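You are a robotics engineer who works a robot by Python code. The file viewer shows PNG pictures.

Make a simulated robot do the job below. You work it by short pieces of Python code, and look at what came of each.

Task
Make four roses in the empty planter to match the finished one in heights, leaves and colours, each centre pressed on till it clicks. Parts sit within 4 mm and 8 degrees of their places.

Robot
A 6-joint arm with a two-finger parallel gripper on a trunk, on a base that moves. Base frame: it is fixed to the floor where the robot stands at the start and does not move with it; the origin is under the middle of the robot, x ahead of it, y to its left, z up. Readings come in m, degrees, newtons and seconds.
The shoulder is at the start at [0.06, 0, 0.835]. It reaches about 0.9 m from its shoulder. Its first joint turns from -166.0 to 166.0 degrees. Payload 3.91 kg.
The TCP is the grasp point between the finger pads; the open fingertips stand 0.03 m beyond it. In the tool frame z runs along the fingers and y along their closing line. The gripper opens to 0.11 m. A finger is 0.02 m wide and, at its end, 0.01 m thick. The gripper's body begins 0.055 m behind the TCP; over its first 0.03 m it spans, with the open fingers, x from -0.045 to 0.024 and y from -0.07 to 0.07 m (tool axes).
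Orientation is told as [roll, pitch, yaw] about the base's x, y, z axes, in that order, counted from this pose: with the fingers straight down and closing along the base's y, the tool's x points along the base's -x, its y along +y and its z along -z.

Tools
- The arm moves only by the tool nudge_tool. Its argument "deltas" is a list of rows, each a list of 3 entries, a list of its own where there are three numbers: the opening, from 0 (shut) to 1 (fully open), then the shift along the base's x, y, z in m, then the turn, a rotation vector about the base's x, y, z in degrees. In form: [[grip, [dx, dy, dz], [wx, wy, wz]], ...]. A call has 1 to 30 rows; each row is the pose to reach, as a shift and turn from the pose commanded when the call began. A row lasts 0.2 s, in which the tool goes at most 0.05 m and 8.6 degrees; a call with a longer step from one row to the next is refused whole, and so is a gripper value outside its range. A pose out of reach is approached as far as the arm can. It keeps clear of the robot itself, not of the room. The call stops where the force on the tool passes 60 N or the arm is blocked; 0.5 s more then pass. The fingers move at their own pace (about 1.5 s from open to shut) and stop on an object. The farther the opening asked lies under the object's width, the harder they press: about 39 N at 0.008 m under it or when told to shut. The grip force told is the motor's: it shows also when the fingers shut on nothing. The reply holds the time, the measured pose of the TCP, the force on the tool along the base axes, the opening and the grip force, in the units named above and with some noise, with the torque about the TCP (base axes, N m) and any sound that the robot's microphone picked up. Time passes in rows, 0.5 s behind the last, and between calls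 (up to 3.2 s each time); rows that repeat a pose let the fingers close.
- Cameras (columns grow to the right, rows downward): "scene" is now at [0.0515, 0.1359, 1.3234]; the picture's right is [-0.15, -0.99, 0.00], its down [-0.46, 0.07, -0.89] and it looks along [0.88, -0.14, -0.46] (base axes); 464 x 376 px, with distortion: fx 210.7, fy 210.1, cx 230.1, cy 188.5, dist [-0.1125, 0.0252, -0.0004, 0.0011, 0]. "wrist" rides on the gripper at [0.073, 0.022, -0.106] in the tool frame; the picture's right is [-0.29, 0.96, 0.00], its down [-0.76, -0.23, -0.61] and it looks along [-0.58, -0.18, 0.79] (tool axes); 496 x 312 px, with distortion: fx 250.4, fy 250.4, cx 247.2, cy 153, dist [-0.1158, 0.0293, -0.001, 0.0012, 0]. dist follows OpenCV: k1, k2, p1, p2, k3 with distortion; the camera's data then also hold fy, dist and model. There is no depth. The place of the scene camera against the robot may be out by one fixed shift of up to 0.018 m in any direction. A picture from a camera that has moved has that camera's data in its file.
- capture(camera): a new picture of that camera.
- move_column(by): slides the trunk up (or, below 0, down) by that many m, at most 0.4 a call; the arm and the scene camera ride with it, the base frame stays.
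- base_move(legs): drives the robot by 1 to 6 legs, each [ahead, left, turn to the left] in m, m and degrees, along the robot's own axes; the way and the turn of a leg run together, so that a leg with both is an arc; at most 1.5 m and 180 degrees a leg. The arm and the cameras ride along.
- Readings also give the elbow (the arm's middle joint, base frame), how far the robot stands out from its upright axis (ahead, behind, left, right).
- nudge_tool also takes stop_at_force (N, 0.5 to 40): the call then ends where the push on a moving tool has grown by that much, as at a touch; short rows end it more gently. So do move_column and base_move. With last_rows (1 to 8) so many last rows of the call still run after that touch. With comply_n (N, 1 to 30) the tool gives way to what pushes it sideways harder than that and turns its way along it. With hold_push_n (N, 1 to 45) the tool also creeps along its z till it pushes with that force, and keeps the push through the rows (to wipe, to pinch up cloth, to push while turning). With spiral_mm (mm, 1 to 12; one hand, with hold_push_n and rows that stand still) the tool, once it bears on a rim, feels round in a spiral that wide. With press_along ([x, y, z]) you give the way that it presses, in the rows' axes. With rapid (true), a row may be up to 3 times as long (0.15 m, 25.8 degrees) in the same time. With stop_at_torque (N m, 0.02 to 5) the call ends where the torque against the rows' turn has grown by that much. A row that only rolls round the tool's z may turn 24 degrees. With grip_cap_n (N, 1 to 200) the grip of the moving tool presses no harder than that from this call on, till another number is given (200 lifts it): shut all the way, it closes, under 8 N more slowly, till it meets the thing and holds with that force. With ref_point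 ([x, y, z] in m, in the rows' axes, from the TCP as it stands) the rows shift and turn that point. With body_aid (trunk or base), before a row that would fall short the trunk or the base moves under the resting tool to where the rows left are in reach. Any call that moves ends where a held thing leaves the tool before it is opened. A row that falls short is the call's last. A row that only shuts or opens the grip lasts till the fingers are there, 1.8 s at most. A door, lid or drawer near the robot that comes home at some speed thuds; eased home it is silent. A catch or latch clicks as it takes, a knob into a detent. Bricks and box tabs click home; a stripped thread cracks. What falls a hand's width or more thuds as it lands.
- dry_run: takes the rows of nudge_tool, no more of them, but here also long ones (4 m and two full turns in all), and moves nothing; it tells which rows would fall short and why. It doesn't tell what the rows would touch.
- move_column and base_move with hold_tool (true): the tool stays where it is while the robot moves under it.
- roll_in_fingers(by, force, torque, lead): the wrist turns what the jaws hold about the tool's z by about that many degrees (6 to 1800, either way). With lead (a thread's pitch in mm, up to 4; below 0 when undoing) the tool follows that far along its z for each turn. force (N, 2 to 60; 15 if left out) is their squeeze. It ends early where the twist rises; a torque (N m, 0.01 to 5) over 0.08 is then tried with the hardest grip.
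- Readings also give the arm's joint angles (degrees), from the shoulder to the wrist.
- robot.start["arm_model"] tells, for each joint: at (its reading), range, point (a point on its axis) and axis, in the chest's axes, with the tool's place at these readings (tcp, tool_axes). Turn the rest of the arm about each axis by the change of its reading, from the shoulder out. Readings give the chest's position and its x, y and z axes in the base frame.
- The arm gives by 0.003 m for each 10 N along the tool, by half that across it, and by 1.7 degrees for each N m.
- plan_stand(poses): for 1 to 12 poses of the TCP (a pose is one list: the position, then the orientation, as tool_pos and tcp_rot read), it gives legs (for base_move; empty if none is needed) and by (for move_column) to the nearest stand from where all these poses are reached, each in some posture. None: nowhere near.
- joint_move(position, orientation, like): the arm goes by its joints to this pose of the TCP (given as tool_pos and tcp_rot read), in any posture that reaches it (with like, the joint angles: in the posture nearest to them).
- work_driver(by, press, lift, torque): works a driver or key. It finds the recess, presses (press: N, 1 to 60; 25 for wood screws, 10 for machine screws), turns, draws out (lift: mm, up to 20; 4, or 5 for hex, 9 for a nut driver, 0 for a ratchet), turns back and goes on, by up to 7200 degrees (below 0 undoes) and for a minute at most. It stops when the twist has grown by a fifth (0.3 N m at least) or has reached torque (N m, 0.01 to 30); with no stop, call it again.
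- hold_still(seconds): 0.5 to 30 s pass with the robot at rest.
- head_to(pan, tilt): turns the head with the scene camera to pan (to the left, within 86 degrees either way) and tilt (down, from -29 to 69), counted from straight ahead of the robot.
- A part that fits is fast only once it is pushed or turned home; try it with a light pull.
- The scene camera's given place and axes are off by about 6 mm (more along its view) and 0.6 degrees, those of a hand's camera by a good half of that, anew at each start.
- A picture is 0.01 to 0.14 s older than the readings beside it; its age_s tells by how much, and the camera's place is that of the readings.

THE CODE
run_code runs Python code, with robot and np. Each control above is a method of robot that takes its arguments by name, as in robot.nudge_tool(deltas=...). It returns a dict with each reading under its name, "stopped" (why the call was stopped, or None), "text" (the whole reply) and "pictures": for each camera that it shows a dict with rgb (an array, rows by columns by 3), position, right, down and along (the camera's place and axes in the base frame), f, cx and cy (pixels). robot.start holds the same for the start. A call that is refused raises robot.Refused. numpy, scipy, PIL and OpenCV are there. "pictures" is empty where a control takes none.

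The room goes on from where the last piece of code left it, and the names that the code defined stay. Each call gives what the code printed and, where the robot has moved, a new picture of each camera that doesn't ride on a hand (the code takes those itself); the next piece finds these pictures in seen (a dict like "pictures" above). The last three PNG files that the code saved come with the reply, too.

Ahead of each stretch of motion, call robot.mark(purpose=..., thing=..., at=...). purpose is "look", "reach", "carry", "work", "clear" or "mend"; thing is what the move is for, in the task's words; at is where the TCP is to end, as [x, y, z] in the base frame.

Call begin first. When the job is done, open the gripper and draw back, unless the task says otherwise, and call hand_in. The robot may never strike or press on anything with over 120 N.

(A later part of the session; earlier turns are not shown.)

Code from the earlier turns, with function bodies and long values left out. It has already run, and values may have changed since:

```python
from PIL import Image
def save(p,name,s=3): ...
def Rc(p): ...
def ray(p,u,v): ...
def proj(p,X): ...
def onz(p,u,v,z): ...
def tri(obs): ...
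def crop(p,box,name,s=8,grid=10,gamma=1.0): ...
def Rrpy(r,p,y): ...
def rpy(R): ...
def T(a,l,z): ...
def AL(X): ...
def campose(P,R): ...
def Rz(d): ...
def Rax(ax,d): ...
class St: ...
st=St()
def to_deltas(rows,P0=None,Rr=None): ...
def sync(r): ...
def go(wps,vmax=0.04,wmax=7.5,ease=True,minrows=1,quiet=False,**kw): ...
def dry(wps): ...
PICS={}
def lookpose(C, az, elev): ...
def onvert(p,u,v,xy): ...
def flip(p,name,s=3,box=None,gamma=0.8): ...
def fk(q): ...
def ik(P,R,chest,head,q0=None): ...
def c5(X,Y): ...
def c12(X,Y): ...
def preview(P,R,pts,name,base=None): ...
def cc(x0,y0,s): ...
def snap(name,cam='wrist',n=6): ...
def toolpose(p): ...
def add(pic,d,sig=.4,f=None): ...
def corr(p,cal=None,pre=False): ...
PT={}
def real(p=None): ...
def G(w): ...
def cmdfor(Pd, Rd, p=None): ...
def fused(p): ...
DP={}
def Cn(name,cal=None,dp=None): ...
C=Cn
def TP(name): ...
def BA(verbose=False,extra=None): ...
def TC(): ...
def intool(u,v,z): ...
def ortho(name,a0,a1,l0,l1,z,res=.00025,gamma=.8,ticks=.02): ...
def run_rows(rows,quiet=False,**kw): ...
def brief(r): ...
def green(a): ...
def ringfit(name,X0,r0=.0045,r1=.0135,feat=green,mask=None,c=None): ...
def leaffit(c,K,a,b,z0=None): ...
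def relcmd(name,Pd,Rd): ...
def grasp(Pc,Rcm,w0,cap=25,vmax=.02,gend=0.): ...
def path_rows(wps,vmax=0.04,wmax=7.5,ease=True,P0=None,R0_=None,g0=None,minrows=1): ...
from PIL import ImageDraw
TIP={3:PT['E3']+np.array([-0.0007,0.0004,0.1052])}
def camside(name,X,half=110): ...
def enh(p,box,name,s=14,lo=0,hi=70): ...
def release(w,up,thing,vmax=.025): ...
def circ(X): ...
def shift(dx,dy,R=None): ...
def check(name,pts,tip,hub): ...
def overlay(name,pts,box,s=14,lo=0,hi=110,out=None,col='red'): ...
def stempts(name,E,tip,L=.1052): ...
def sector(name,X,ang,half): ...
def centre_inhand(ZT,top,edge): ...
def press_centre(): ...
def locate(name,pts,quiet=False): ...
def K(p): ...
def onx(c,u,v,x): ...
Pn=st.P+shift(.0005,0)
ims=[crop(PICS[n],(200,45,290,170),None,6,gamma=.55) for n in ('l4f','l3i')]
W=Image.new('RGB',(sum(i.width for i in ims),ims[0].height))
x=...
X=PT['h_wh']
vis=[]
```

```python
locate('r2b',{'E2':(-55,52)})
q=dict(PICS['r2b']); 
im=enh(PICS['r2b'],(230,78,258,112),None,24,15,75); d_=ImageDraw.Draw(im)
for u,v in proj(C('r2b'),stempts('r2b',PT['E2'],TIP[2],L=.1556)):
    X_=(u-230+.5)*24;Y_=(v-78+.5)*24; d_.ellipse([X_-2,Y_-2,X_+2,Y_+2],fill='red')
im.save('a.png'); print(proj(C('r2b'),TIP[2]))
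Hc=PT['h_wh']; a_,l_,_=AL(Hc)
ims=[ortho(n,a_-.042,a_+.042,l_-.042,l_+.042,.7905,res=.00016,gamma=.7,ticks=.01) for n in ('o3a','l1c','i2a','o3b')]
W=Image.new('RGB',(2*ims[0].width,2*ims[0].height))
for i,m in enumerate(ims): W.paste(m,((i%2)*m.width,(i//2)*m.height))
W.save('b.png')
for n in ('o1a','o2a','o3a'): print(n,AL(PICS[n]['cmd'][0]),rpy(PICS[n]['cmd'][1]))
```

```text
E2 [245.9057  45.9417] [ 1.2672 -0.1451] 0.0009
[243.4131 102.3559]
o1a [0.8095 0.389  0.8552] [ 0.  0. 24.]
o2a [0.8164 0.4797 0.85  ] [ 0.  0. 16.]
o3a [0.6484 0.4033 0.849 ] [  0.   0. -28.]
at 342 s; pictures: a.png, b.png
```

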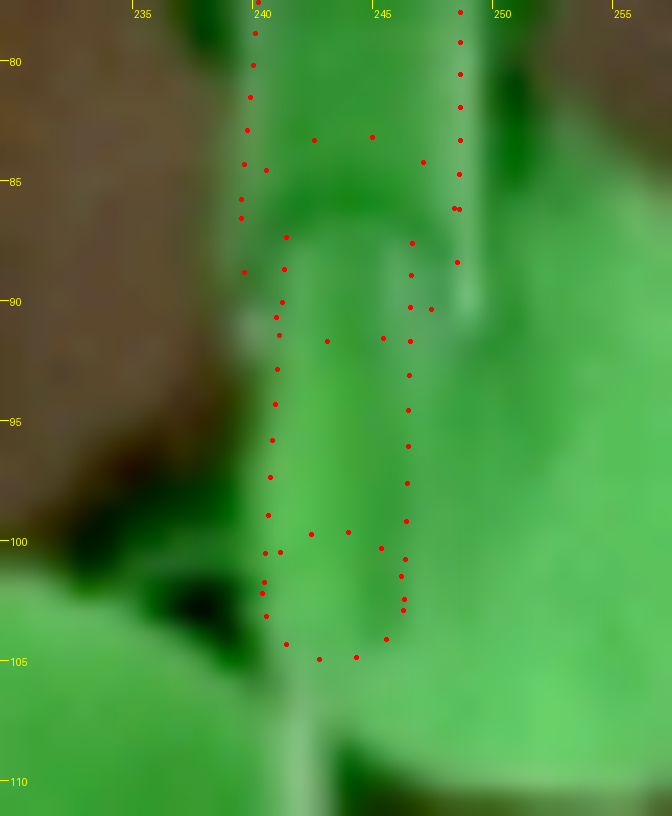

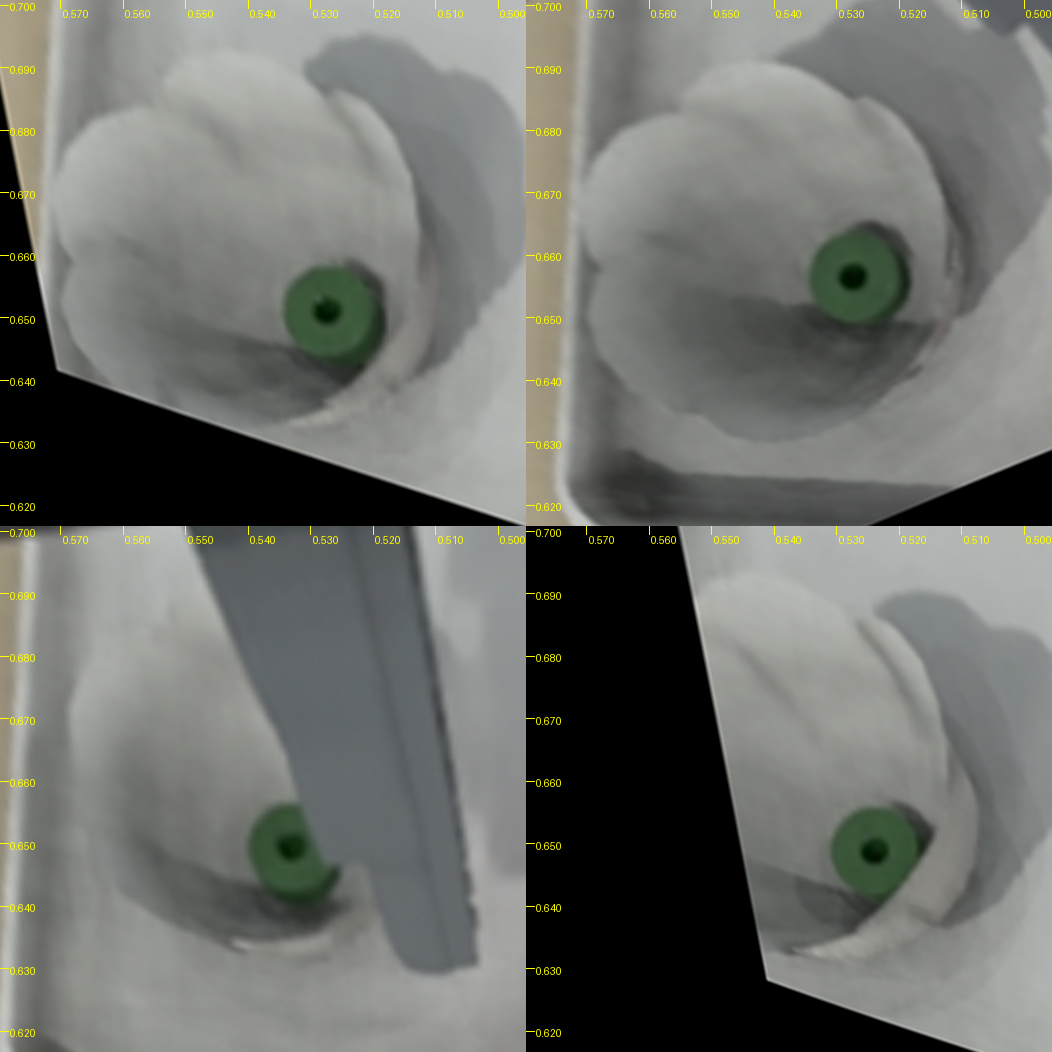

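```python
Hc=PT['h_wh'].copy(); Ro=Rrpy(0,0,-52)
wps=[(T(.81,.13,1.012),Rrpy(0,0,-82),G(.045)),(T(.72,.38,.95),Rrpy(0,0,-64),G(.070)),(np.r_[Hc[:2],.875]-T(-.005,.012,0),Ro,None),(np.r_[Hc[:2],.85],Ro,None,.03)]
print(T(0,0,0),dry(wps))
robot.mark(purpose='reach',thing='white outer petals',at=list(np.r_[Hc[:2],.813]))
go(wps)
snap('o4a'); print(proj(C('o4a'),Hc),TP('o4a')[0]-st.P)
ims=[crop(PICS[n],(195,45,295,145),None,6,gamma=.7) for n in ('o4a','o3a')]
W=Image.new('RGB',(sum(i.width for i in ims),ims[0].height)); x=0
for i in ims: W.paste(i,(x,0)); x+=i.width
W.save('a.png'); crop(PICS['o4a'],(0,0,496,312),'b.png',2,0)
```

```text
[0. 0. 0.] every row is in reach
{'t': 346.0, 'tool_pos': [0.8222, 0.2247, 0.8494], 'tcp_rot': [-0.2, -0.2, -51.9], 'ft_force': [-0.4, -0.4, 0.0], 'moment': [-0.01, 0.02, 0.0], 'width': 0.0696, 'gripper_force': 0.0}
[241.8226  85.6138] [ 0.0021  0.0012 -0.001 ]
at 346 s; pictures: scene, a.png, b.png
```

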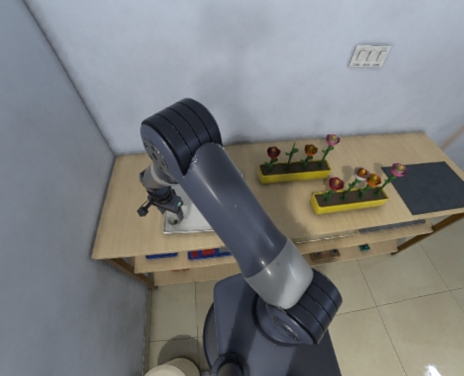

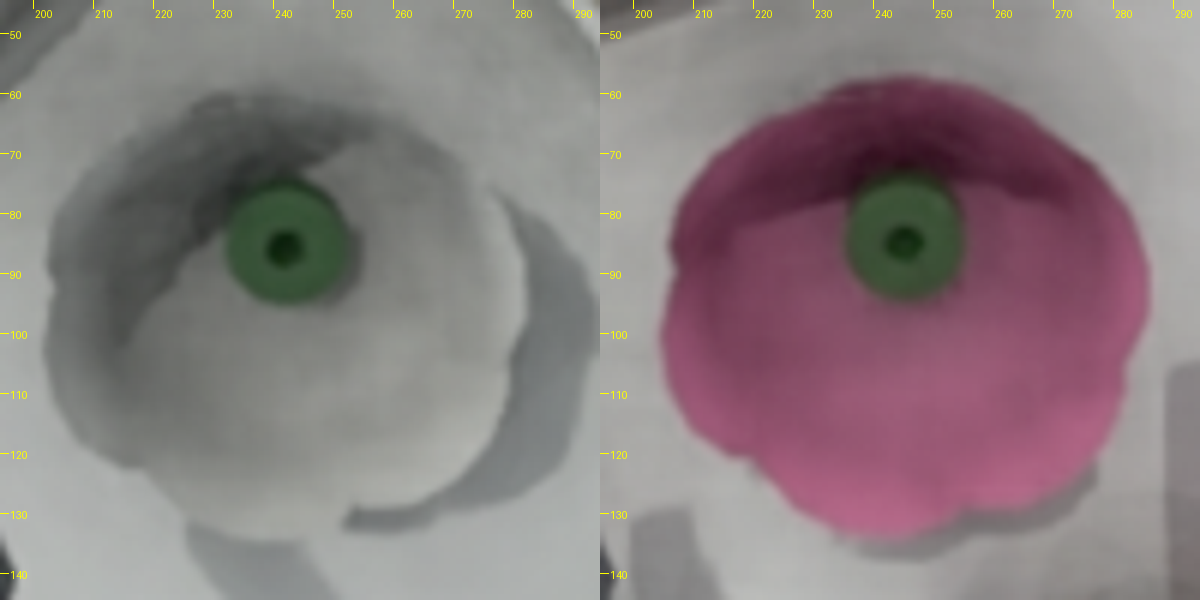

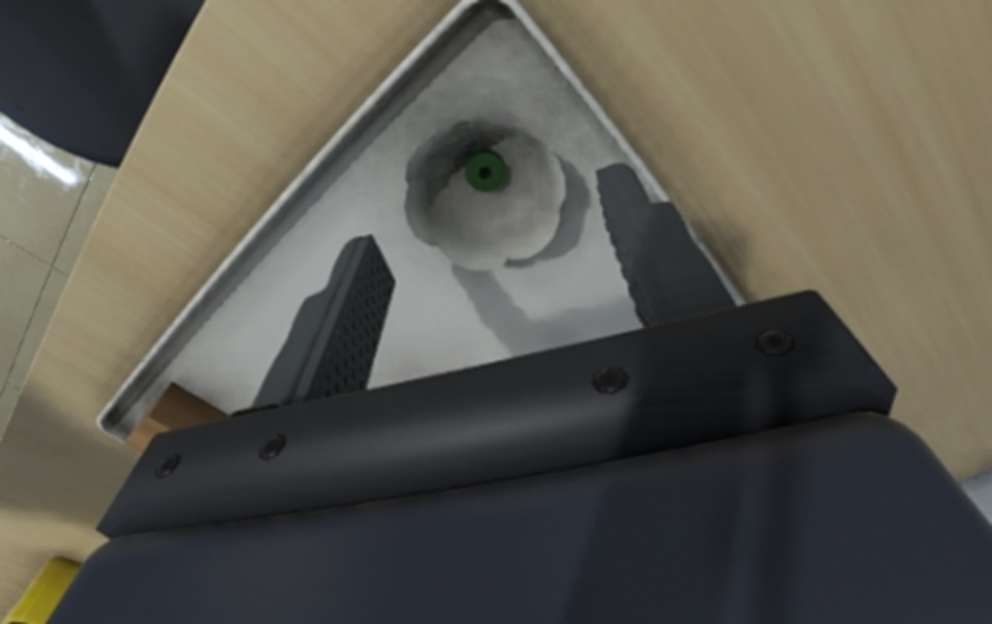

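```python
P,R=TP('o4a'); H_=onz(C('o4a'),242.0,85.6,.7725); t=R.T@(H_-P); print(t)
Pg=np.r_[(st.P+shift(t[0]*.5,t[1]*.45))[:2],.8128]
go([(Pg+[0,0,.018],None,None,.012),(Pg,None,G(.066),.008)],stop_at_force=4,grip_cap_n=7.5)
snap('o4b'); crop(PICS['o4b'],(175,60,315,175),'a.png',7,gamma=.7); P,R=TP('o4b'); print(P-st.P,R.T@(H_-P))
```

```text
[ 0.0007 -0.0021  0.0765]
{'t': 348.2, 'tool_pos': [0.8204, 0.2226, 0.8121], 'tcp_rot': [-0.3, 0.1, -51.9], 'ft_force': [0.2, -0.9, 0.0], 'moment': [0.0, 0.0, 0.0], 'width': 0.0684, 'gripper_force': 0.1}
[ 0.001   0.0001 -0.0007] [0.0002 0.0003 0.0396]
at 348 s; pictures: scene, a.png
```

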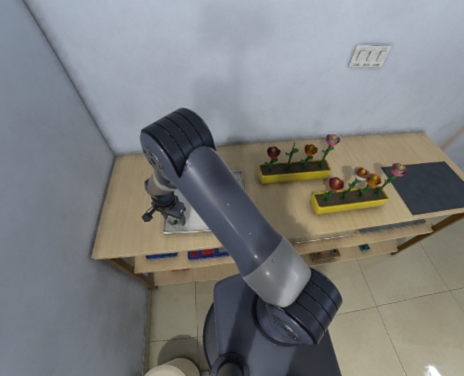

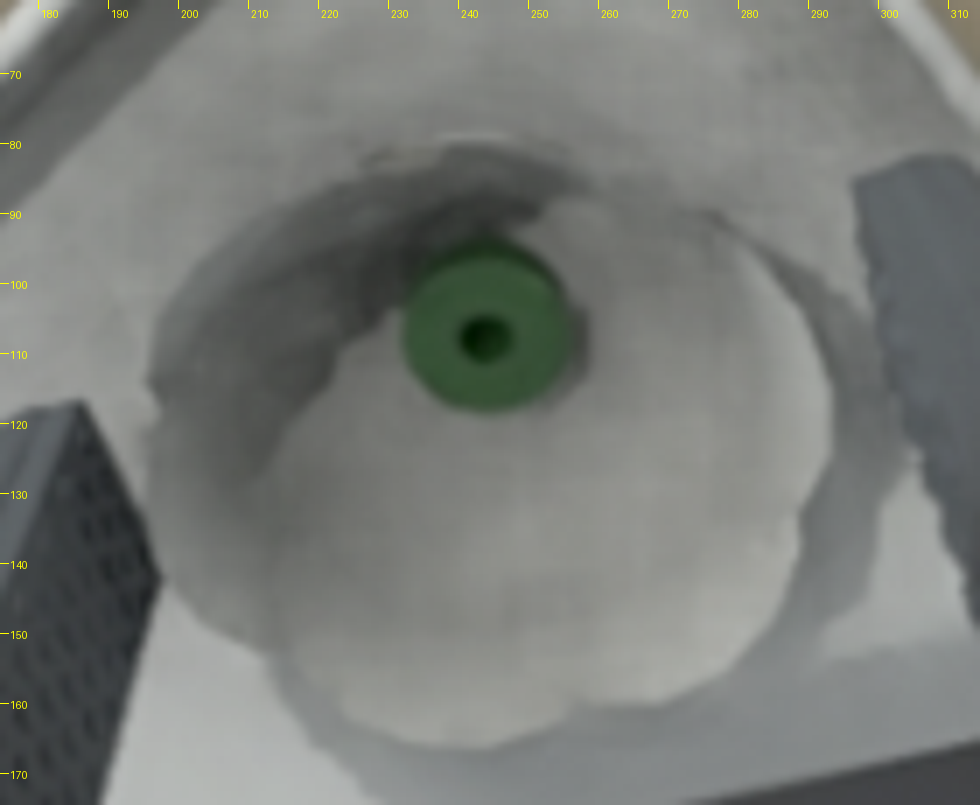

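```python
run_rows([(st.P,st.R,G(w)) for w in (.063,.059,.056,.052,.046)],grip_cap_n=7.5)
snap('o4c'); P,R=TP('o4c'); print(P)
ims=[crop(PICS[n],(190,70,300,175),None,5,gamma=.6) for n in ('o4c','o3c')]
W=Image.new('RGB',(sum(i.width for i in ims),ims[0].height)); x=0
for i in ims: W.paste(i,(x,0)); x+=i.width
W.save('a.png'); crop(PICS['o4c'],(226,90,262,124),'b.png',20,5,gamma=.7)
```

```text
{'t': 349.8, 'tool_pos': [0.8208, 0.2227, 0.8117], 'tcp_rot': [0.0, 0.2, -52.0], 'ft_force': [0.7, 0.0, -0.8], 'moment': [0.01, 0.0, 0.01], 'width': 0.0547, 'gripper_force': 5.2}
   ['mean force: [-0.23, -0.14, 0.17]']
[0.8207 0.2226 0.8112]
at 350 s; pictures: scene, a.png, b.png
```

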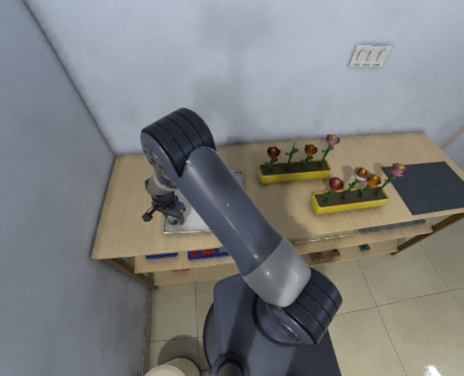

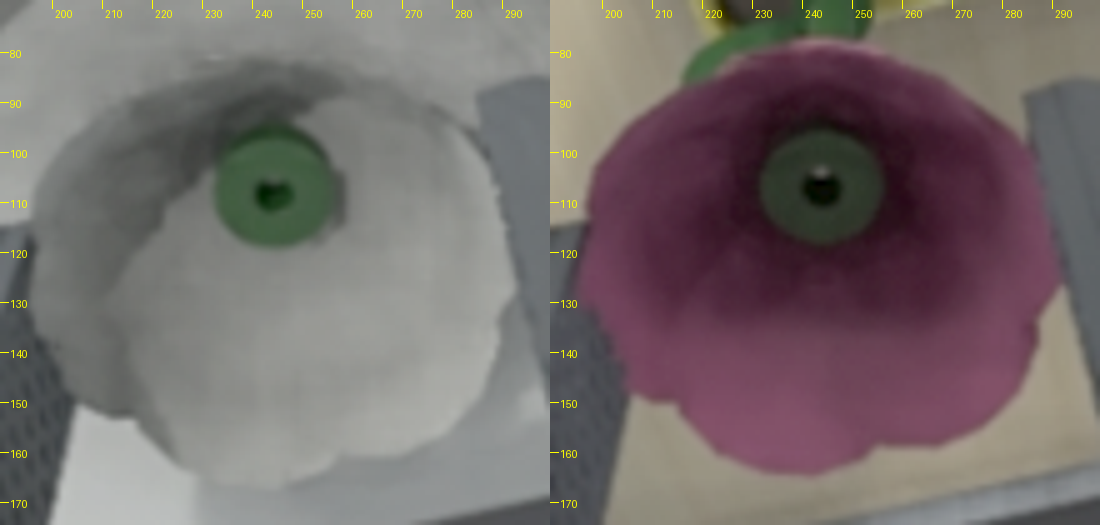

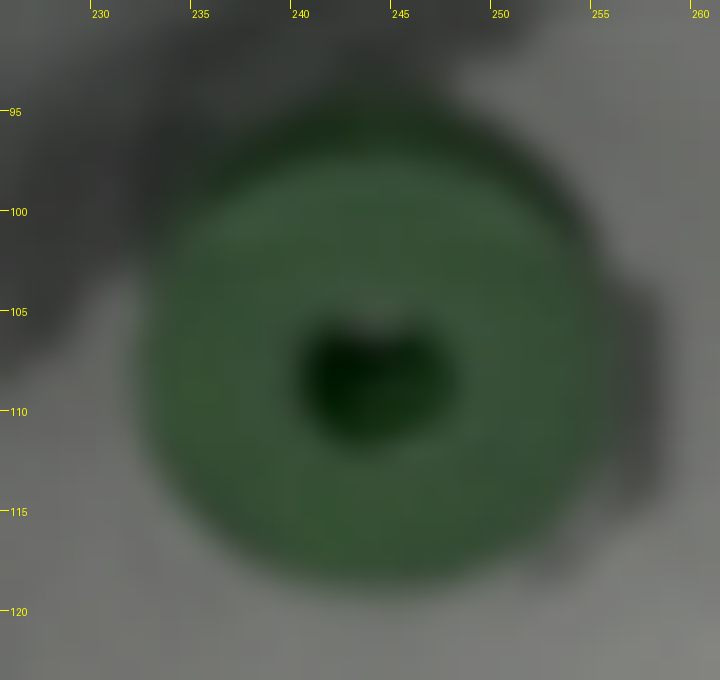

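```python
r=robot.capture(camera='wrist'); print({k:r[k] for k in r if k in ('width','gripper_force','t')})
ZH=.0395; hub0=intool(244.2,108.2,ZH); print(hub0)
Rp=Rrpy(0,0,-24)
Ph=TIP[2]-Rp@np.r_[hub0[:2],0]; Ph[2]=TIP[2][2]+.004+ZH+.0103; print(Ph)
P0=st.P.copy()
wps=[(P0+[0,0,.02],None,None,.012),(T(.675,.50,.89),Rrpy(0,0,-49),None),(T(.76,.28,1.0),Rrpy(0,0,-37),None),(T(.825,.10,1.034),Rrpy(0,0,-27),None),(np.r_[Ph[:2],1.034],Rp,None,.028),(Ph,None,None,.006)]
print(dry(wps))
```

```text
{}
[-0.0006 -0.0001  0.0395]
[ 0.7866 -0.3101  1.0249]
every row is in reach
at 350 s; pictures: scene
```

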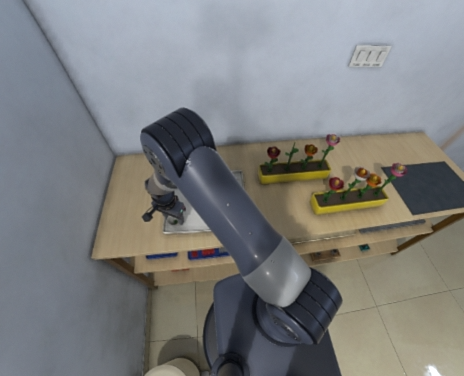

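```python
robot.mark(purpose='carry',thing='white outer petals onto rose 2',at=list(np.r_[Ph[:2],.9955]))
st.g=G(.043)
go(wps,grip_cap_n=8)
snap('o4d'); crop(PICS['o4d'],(0,0,496,312),'b.png',2,0)
crop(PICS['o4d'],(190,25,300,175),'a.png',6,gamma=.7); crop(PICS['o4d'],(226,90,262,124),'c.png',20,5,gamma=.6)
```

```text
{'t': 354.4, 'tool_pos': [0.7881, -0.3098, 1.0227], 'tcp_rot': [-0.1, 0.1, -24.0], 'ft_force': [0.0, -0.4, 0.4], 'moment': [0.01, 0.0, -0.03], 'width': 0.0544, 'gripper_force': 7.4}
at 354 s; pictures: scene, b.png, a.png, c.png
```

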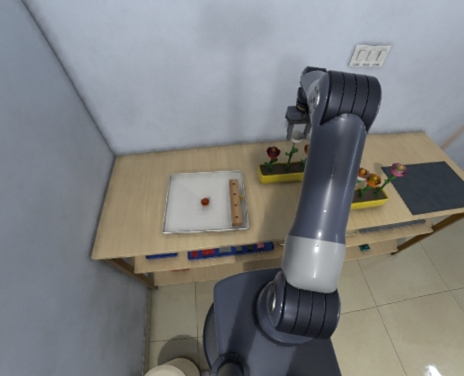

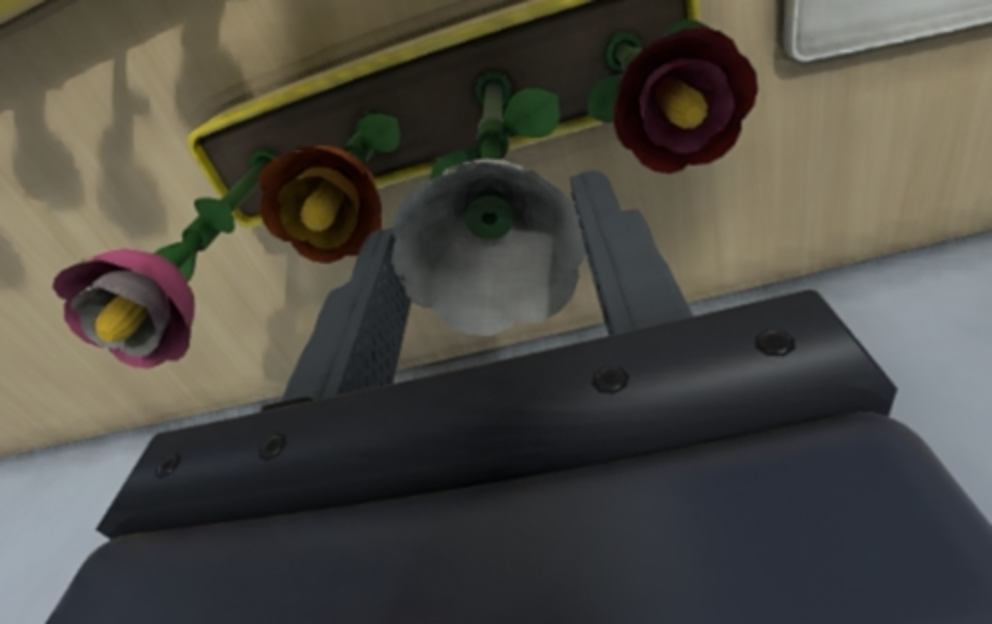

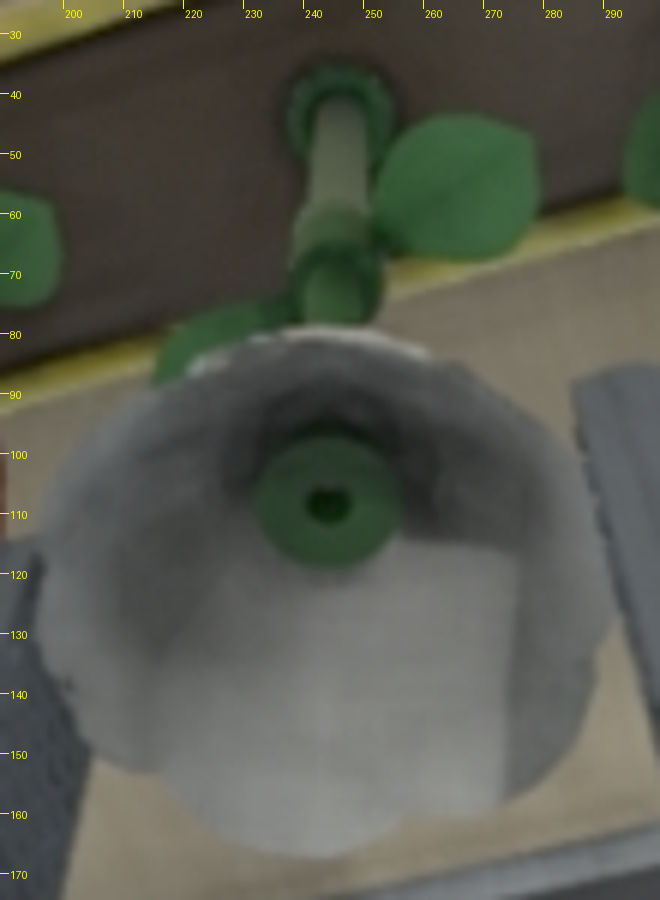

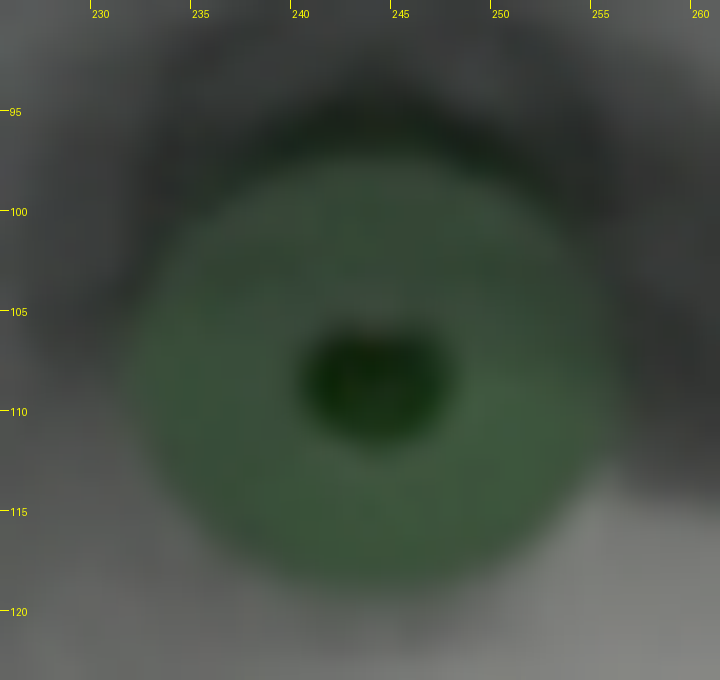

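```python
t=check('o4d',{'E2':(15,80)},TIP[2],hub0)
overlay('o4d',stempts('o4d',PT['E2'],TIP[2],L=.1556),(225,30,268,90),14,0,110,'a.png')
print(ringfit('o4d',PT['E1'],r0=.0075,mask=sector('o4d',PT['E1'],0,70)))
```

```text
E2 [246.1045  44.5667] [-0.4488  0.1638] 0.0013
tip in tool [ 0.4699  0.0321 51.4543] off [1.0631 0.1199] [ -0.0589   0.1216 -24.0346] real-cmd [ 1.0436 -0.5384 -2.3468]
(array([311.3175,  25.3668]), array([ 0.5844, -0.4964]), np.float64(0.0021576891113692506))
at 354 s; pictures: a.png
```

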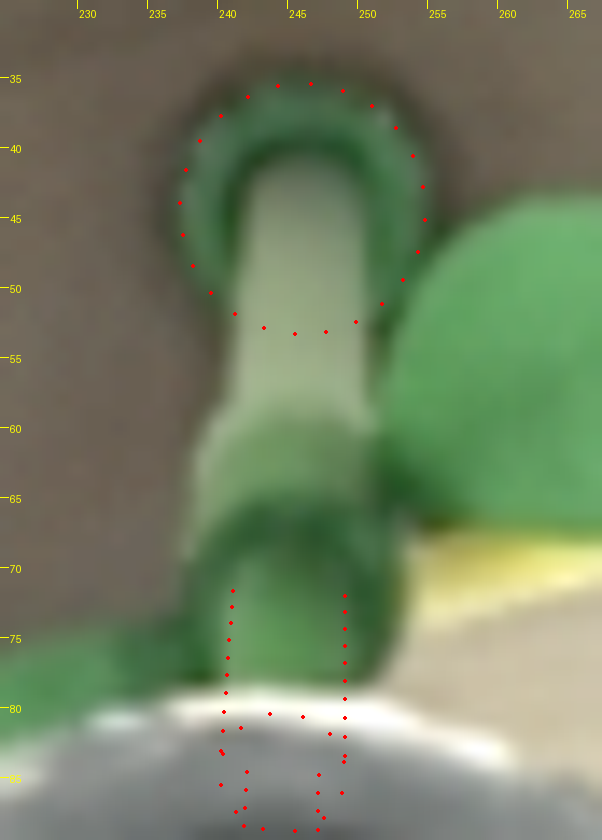

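```python
Pn=st.P+shift(.0005,0)
go([(Pn,None,None,.002)],ease=False,stop_at_force=3.5)
t=check('o4e',{'E2':(15,80),'E1':(0,70)},TIP[2],hub0)
```

```text
{'t': 354.7, 'tool_pos': [0.7881, -0.3097, 1.0228], 'tcp_rot': [-0.1, 0.1, -24.0], 'ft_force': [-0.4, 0.5, 0.2], 'moment': [-0.02, 0.0, -0.02], 'width': 0.0544, 'gripper_force': 6.8}
   E2 [246.0383  44.3873] [-0.6292  0.2568] 0.0014
   E1 [311.6533  25.7087] [ 0.7572 -0.208 ] 0.0016
tip in tool [-0.0999  0.0478 51.497 ] off [0.4932 0.1355] [ -0.0566   0.1071 -24.0366] real-cmd [ 0.9608 -0.5205 -2.3029]
at 355 s; pictures: scene
```

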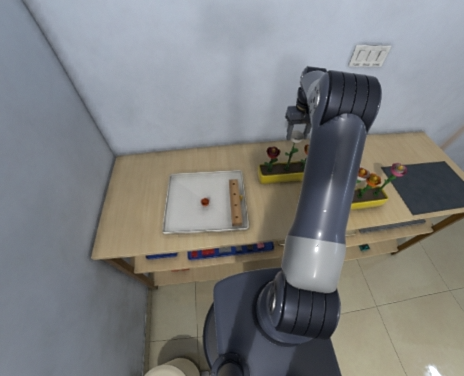

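```python
Pn=st.P.copy()
r=go([(Pn-[0,0,.002],None,None,.0007),(Pn-[0,0,.008],None,None,.0014),(np.r_[Pn[:2],.991],None,None,.0045)],ease=False,stop_at_force=4)
snap('o4f'); crop(PICS['o4f'],(190,35,300,175),'a.png',6,gamma=.7); print(st.P,TP('o4f')[0])
```

```text
{'t': 357.9, 'tool_pos': [0.7869, -0.3114, 0.994], 'tcp_rot': [-0.1, 0.1, -24.0], 'ft_force': [0.5, -0.3, 0.6], 'moment': [-0.04, -0.04, 0.01], 'width': 0.0544, 'gripper_force': 6.7}
   ["stopped in row 13: the force on the tool changed by as much as was asked; the commanded pose now lies on the row's line, as far along as the tool got"]
[ 0.7862 -0.3099  0.994 ] [ 0.7867 -0.3109  0.9935]
at 358 s; pictures: scene, a.png
```

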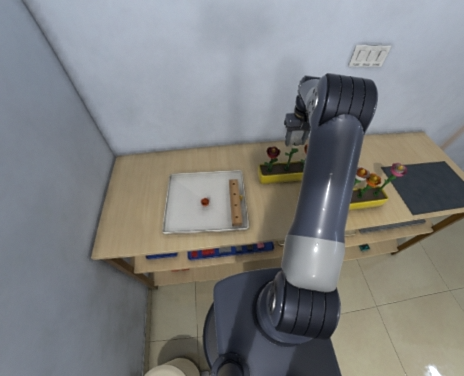

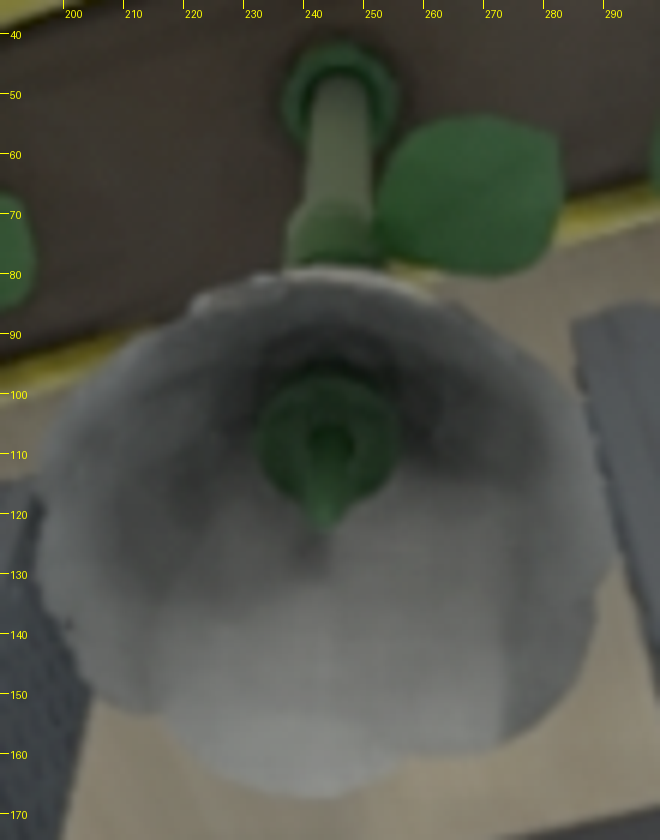

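```python
release(.070,.04,'white outer petals of rose 2')
snap('r2c'); locate('r2c',{'E2':(15,80)}); d1=DP['r2c'].copy(); print(proj(C('r2c'),TIP[2]),d1)
ims=[overlay('r2c',stempts('r2c',PT['E2'],TIP[2],L=.1556),(225,30,270,105),12,0,90),overlay('r4c',stempts('r4c',PT['E4'],TIP[4],L=.1556),(225,30,270,105),12,0,90)]
W=Image.new('RGB',(sum(i.width for i in ims),ims[0].height)); x=0
for i in ims: W.paste(i,(x,0)); x+=i.width
W.save('a.png')
X=PT['h_io']; vis=[]
for n,p in PICS.items():
    if p['f']>230:
        c=C(n); u,v=proj(c,X); d=(X-c['position'])@np.array(c['along'])
        if d>0 and 15<u<480 and 10<v<150: vis.append((n,round(u),round(v),round(d,3)))
print(vis)
a_,l_,_=AL(X)
ims=[ortho(n,a_-.03,a_+.03,l_-.03,l_+.03,.789,res=.00012,gamma=.6,ticks=.01) for n in ('g0a','g0c')]
W=Image.new('RGB',(sum(i.width for i in ims),ims[0].height)); x=0
for i in ims: W.paste(i,(x,0)); x+=i.width
W.save('b.png')
```

```text
{'t': 359.5, 'tool_pos': [0.7871, -0.311, 1.0356], 'tcp_rot': [-0.1, 0.1, -24.0], 'ft_force': [-0.1, 0.2, -0.3], 'moment': [0.0, -0.02, 0.01], 'width': 0.0703, 'gripper_force': 0.2}
   E2 [247.0782  42.9614] [-0.1675 -0.17  ] 0.0023
[245.9589  92.6551] [0.0002 0.0002 0.    ]
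[('mC', 296, 109, np.float64(0.413)), ('g3a', 352, 107, np.float64(0.312)), ('g3b', 368, 132, np.float64(0.267)), ('g3c', 370, 132, np.float64(0.267)), ('g3d', 356, 114, np.float64(0.301)), ('l1a', 128, 29, np.float64(0.168)), ('l1b', 93, 47, np.float64(0.127)), ('l1c', 163, 98, np.float64(0.181)), ('l1d', 151, 125, np.float64(0.155)), ('l1e', 149, 122, np.float64(0.155)), ('o1b', 357, 19, np.float64(0.132)), ('c1a', 49, 67, np.float64(0.179)), ('c1b', 16, 82, np.float64(0.152)), ('g1a', 352, 19, np.float64(0.284)), ('g1b', 367, 27, np.float64(0.248)), ('l3a', 439, 114, np.float64(0.199)), ('l3b', 463, 137, np.float64(0.176)), ('l3c', 473, 121, np.float64(0.167)), ('l3d', 461, 112, np.float64(0.178)), ('l3e', 476, 140, np.float64(0.162)), ('l3f', 474, 140, np.float64(0.164)), ('g0a', 359, 59, np.float64(0.317)), ('g0b', 375, 74, np.float64(0.277)), ('g0c', 376, 74, np.float64(0.276)), ('l4a', 364, 128, np.float64(0.191)), ('l4b', 380, 149, np.float64(0.169)), ('l4c', 381, 148, np.float64(0.168))]
at 359 s; pictures: scene, a.png, b.png
```

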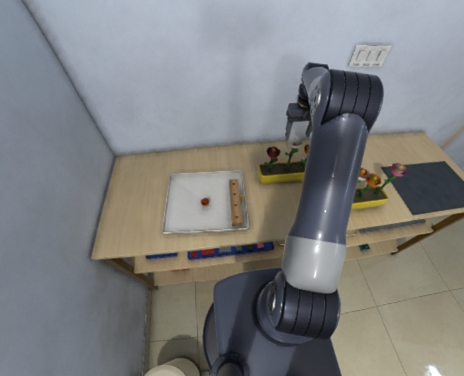

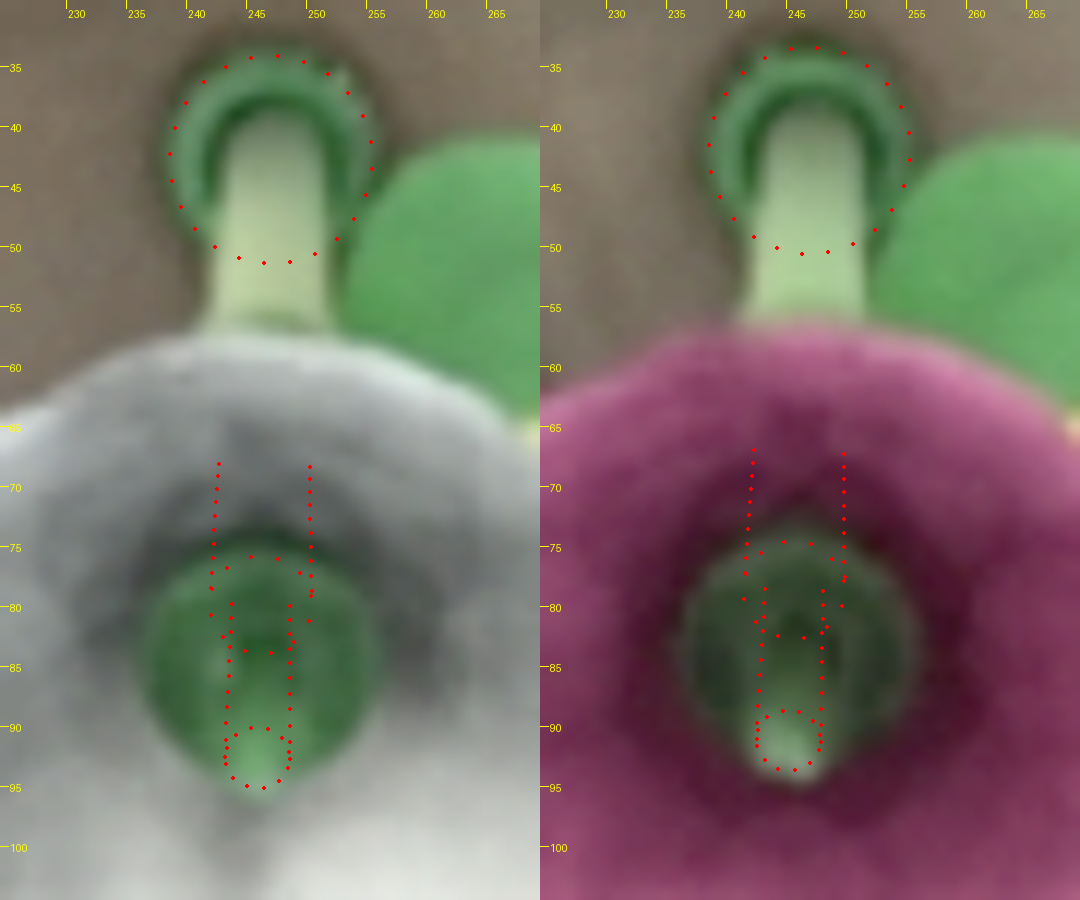

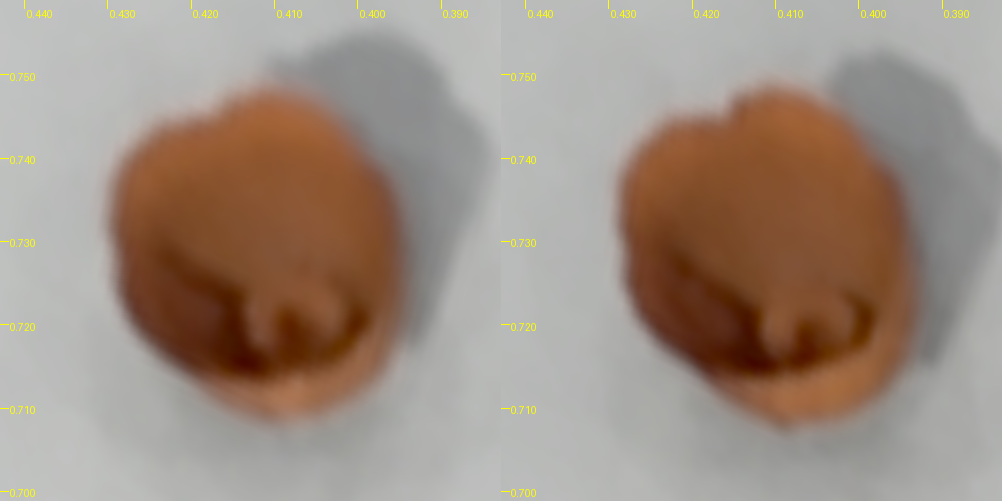

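```python
Hc=PT['h_io'].copy(); Ri=Rrpy(0,0,-26)
wps=[(T(.81,.14,1.02),Rrpy(0,0,-24.5),G(.056)),(T(.745,.36,.92),Rrpy(0,0,-26),G(.050)),(np.r_[Hc[:2],.868],Ri,None),(np.r_[Hc[:2],.85],Ri,None,.025)]
print(dry(wps))
robot.mark(purpose='reach',thing='orange inner petals',at=list(np.r_[Hc[:2],.812]))
go(wps)
snap('i4a'); crop(PICS['i4a'],(205,50,285,130),'a.png',11,gamma=.6); crop(PICS['i4a'],(0,0,496,312),'b.png',2,0)
print(proj(C('i4a'),Hc),TP('i4a')[0]-st.P)
```

```text
every row is in reach
{'t': 363.2, 'tool_pos': [0.8349, 0.0803, 0.851], 'tcp_rot': [-0.1, 0.1, -26.2], 'ft_force': [0.1, 0.6, -0.3], 'moment': [-0.03, -0.01, 0.03], 'width': 0.0511, 'gripper_force': 0.1}
[244.5425  84.0726] [0.0006 0.0002 0.0005]
at 363 s; pictures: scene, a.png, b.png
```

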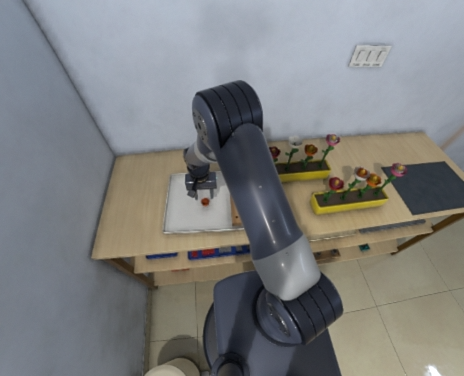

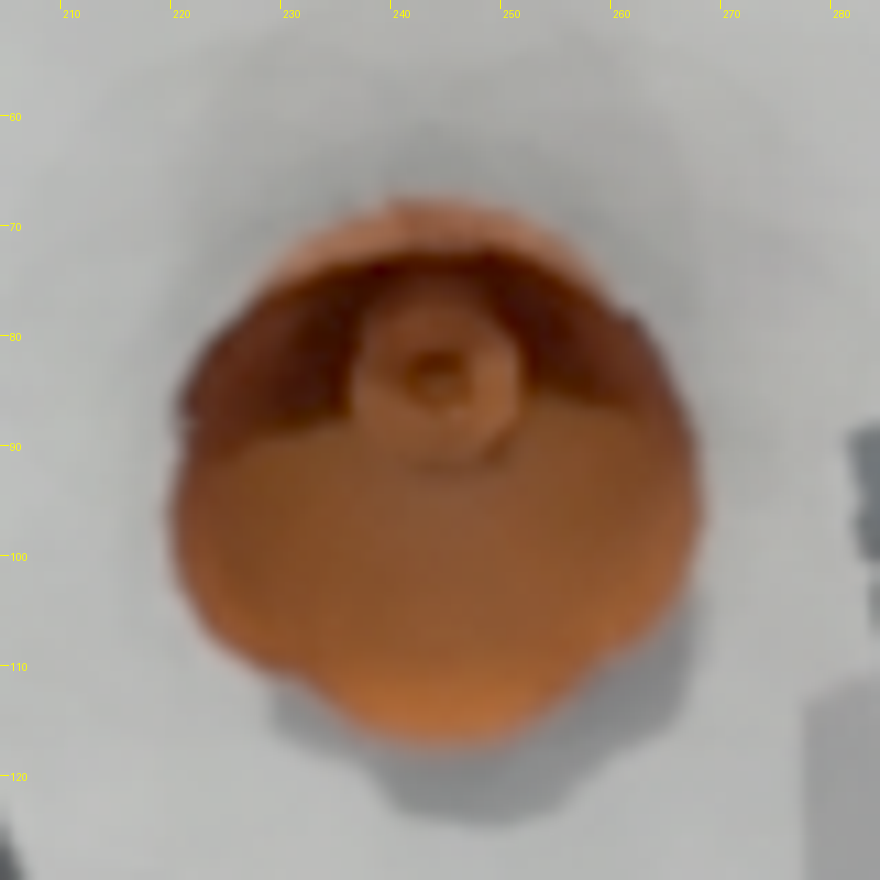

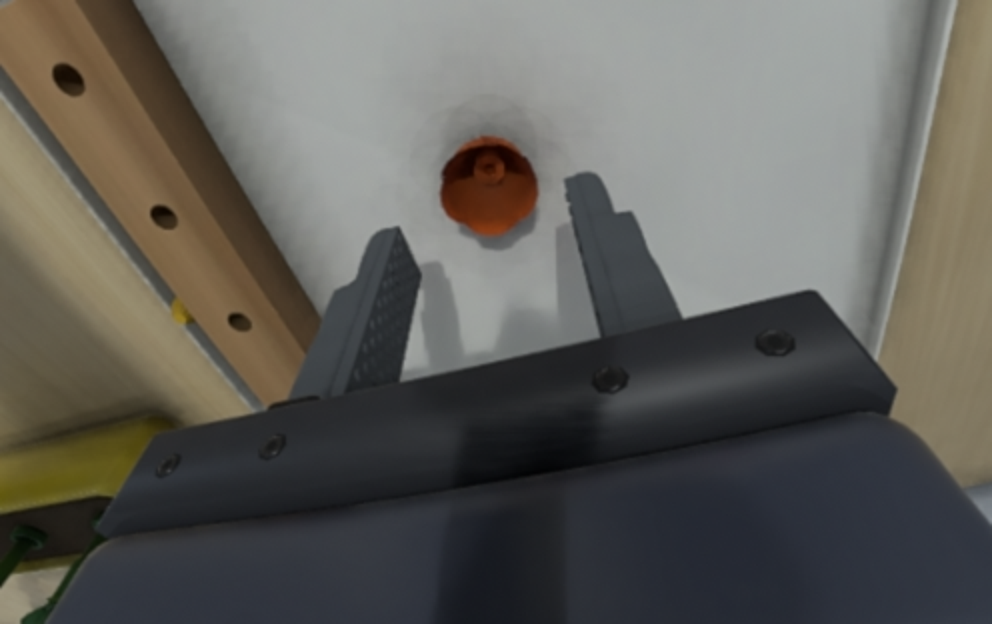

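```python
P,R=TP('i4a'); H_=onz(C('i4a'),244.3,84.0,.771); t=R.T@(H_-P); print(t)
for q in ((231.8,111.3),(259,110)):
    d=onz(C('i4a'),*q,.789)-H_; print(np.degrees(np.arctan2(d[1],d[0])))
Pg=np.r_[(st.P+shift(t[0]*.4,t[1]*.4))[:2],.8118]
go([(Pg+[0,0,.016],None,None,.012),(Pg,None,G(.045),.008)],stop_at_force=4,grip_cap_n=7.5)
snap('i4b'); crop(PICS['i4b'],(195,70,295,160),'a.png',9,gamma=.6); P,R=TP('i4b'); print(P-st.P, R.T@(H_-P))
```

```text
[ 0.0003 -0.0004  0.0795]
-75.55267793121497
-3.1932189071868256
{'t': 365.2, 'tool_pos': [0.835, 0.0814, 0.8133], 'tcp_rot': [-0.2, 0.0, -26.3], 'ft_force': [0.6, -0.1, -0.4], 'moment': [0.01, -0.01, 0.01], 'width': 0.0449, 'gripper_force': 0.0}
[0.0013 0.0006 0.0011] [ 0.001  -0.001   0.0419]
at 365 s; pictures: scene, a.png
```

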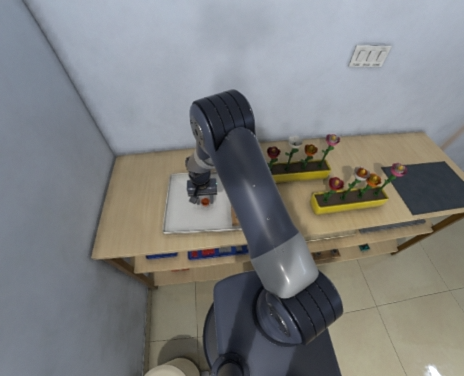

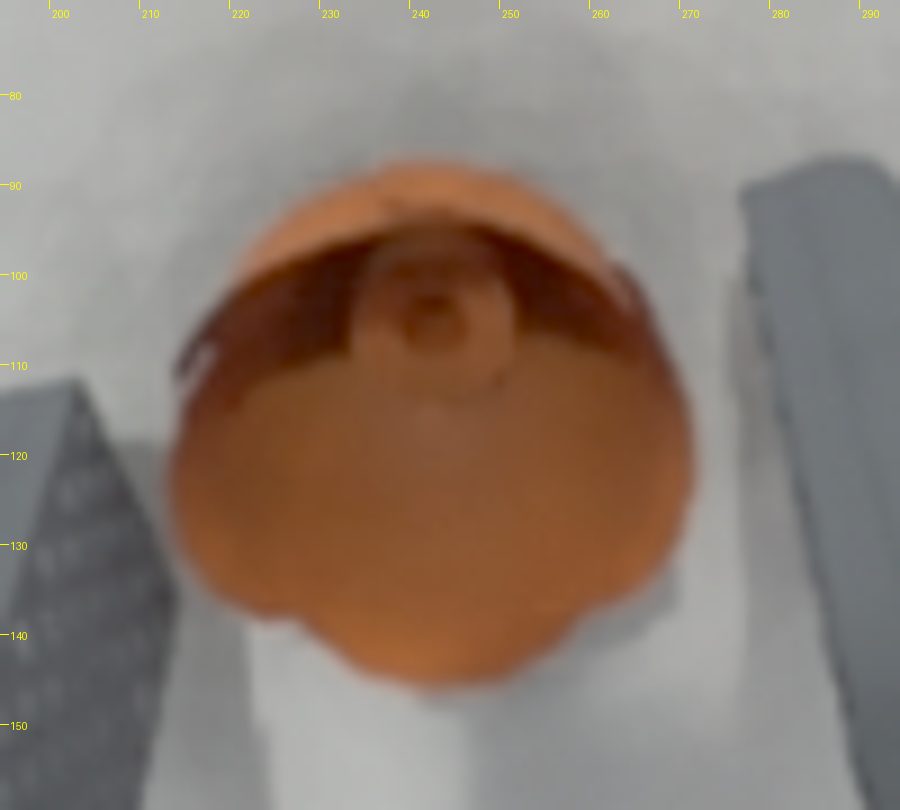

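```python
Pn=st.P+shift(.0001,-.0002)-[0,0,.0008]
run_rows([(Pn,st.R,G(w)) for w in (.041,.038,.035,.031,.024)],grip_cap_n=7.5)
snap('i4c'); print(TP('i4c')[0])
ims=[crop(PICS[n],(205,80,285,155),None,7,gamma=.6) for n in ('i4c','i3d')]
W=Image.new('RGB',(sum(i.width for i in ims),ims[0].height)); x=0
for i in ims: W.paste(i,(x,0)); x+=i.width
W.save('a.png')
```

```text
{'t': 367.1, 'tool_pos': [0.8336, 0.0804, 0.8125], 'tcp_rot': [0.0, 0.2, -26.3], 'ft_force': [0.1, -0.8, 0.6], 'moment': [-0.02, 0.0, 0.0], 'width': 0.036, 'gripper_force': 7.8}
   ['mean force: [-0.16, -0.06, 0.14]']
[0.8338 0.0805 0.8129]
at 367 s; pictures: scene, a.png
```

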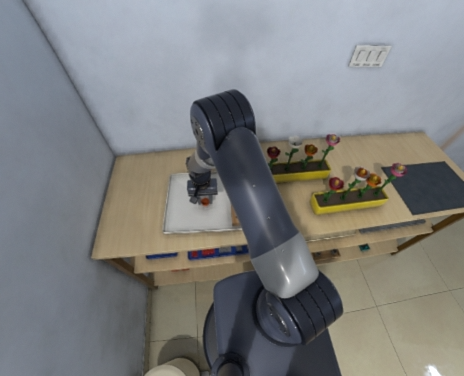

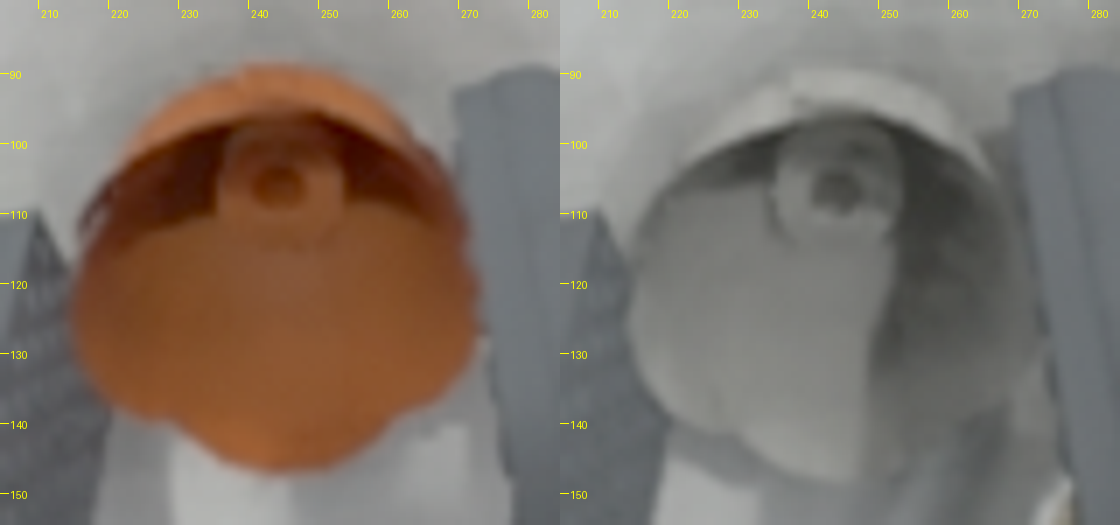

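```python
ZH=.0414; Rp=Rrpy(0,0,-20)
hub0=intool(244.4,106.2,ZH); print(hub0)
Ph=TIP[2]-Rp@np.r_[hub0[:2],0]; Ph[2]=TIP[2][2]+.005+ZH+.0085
P0=st.P.copy()
wps=[(P0+[0,0,.02],None,None,.014),(T(.74,.385,.89),None,None),(T(.79,.24,1.0),Rrpy(0,0,-23),None),(T(.83,.095,1.042),Rrpy(0,0,-21),None),(np.r_[Ph[:2],1.042],Rp,None,.028),(Ph,None,None,.008)]
print(dry(wps))
robot.mark(purpose='carry',thing='orange inner petals onto rose 2',at=list(np.r_[Ph[:2],1.0135]))
go(wps)
t=check('i4d',{'E2':(15,80),'E1':(0,70)},TIP[2],hub0)
crop(PICS['i4d'],(195,25,300,160),'a.png',7,gamma=.6)
```

```text
[-0.0001  0.0002  0.0414]
every row is in reach
{'t': 371.6, 'tool_pos': [0.7864, -0.3103, 1.0266], 'tcp_rot': [0.1, 0.1, -20.1], 'ft_force': [-1.1, 0.4, 0.7], 'moment': [-0.02, -0.01, -0.01], 'width': 0.036, 'gripper_force': 6.9}
   E2 [245.4475  44.5149] [-0.3331  0.4408] 0.0019
   E1 [310.5448  30.2918] [0.4461 0.0802] 0.0013
tip in tool [-0.7625 -0.1145 55.3775] off [-0.6178 -0.2723] [  0.2983   0.0612 -20.0192] real-cmd [-0.5304  0.1762  0.4781]
at 372 s; pictures: scene, a.png
```

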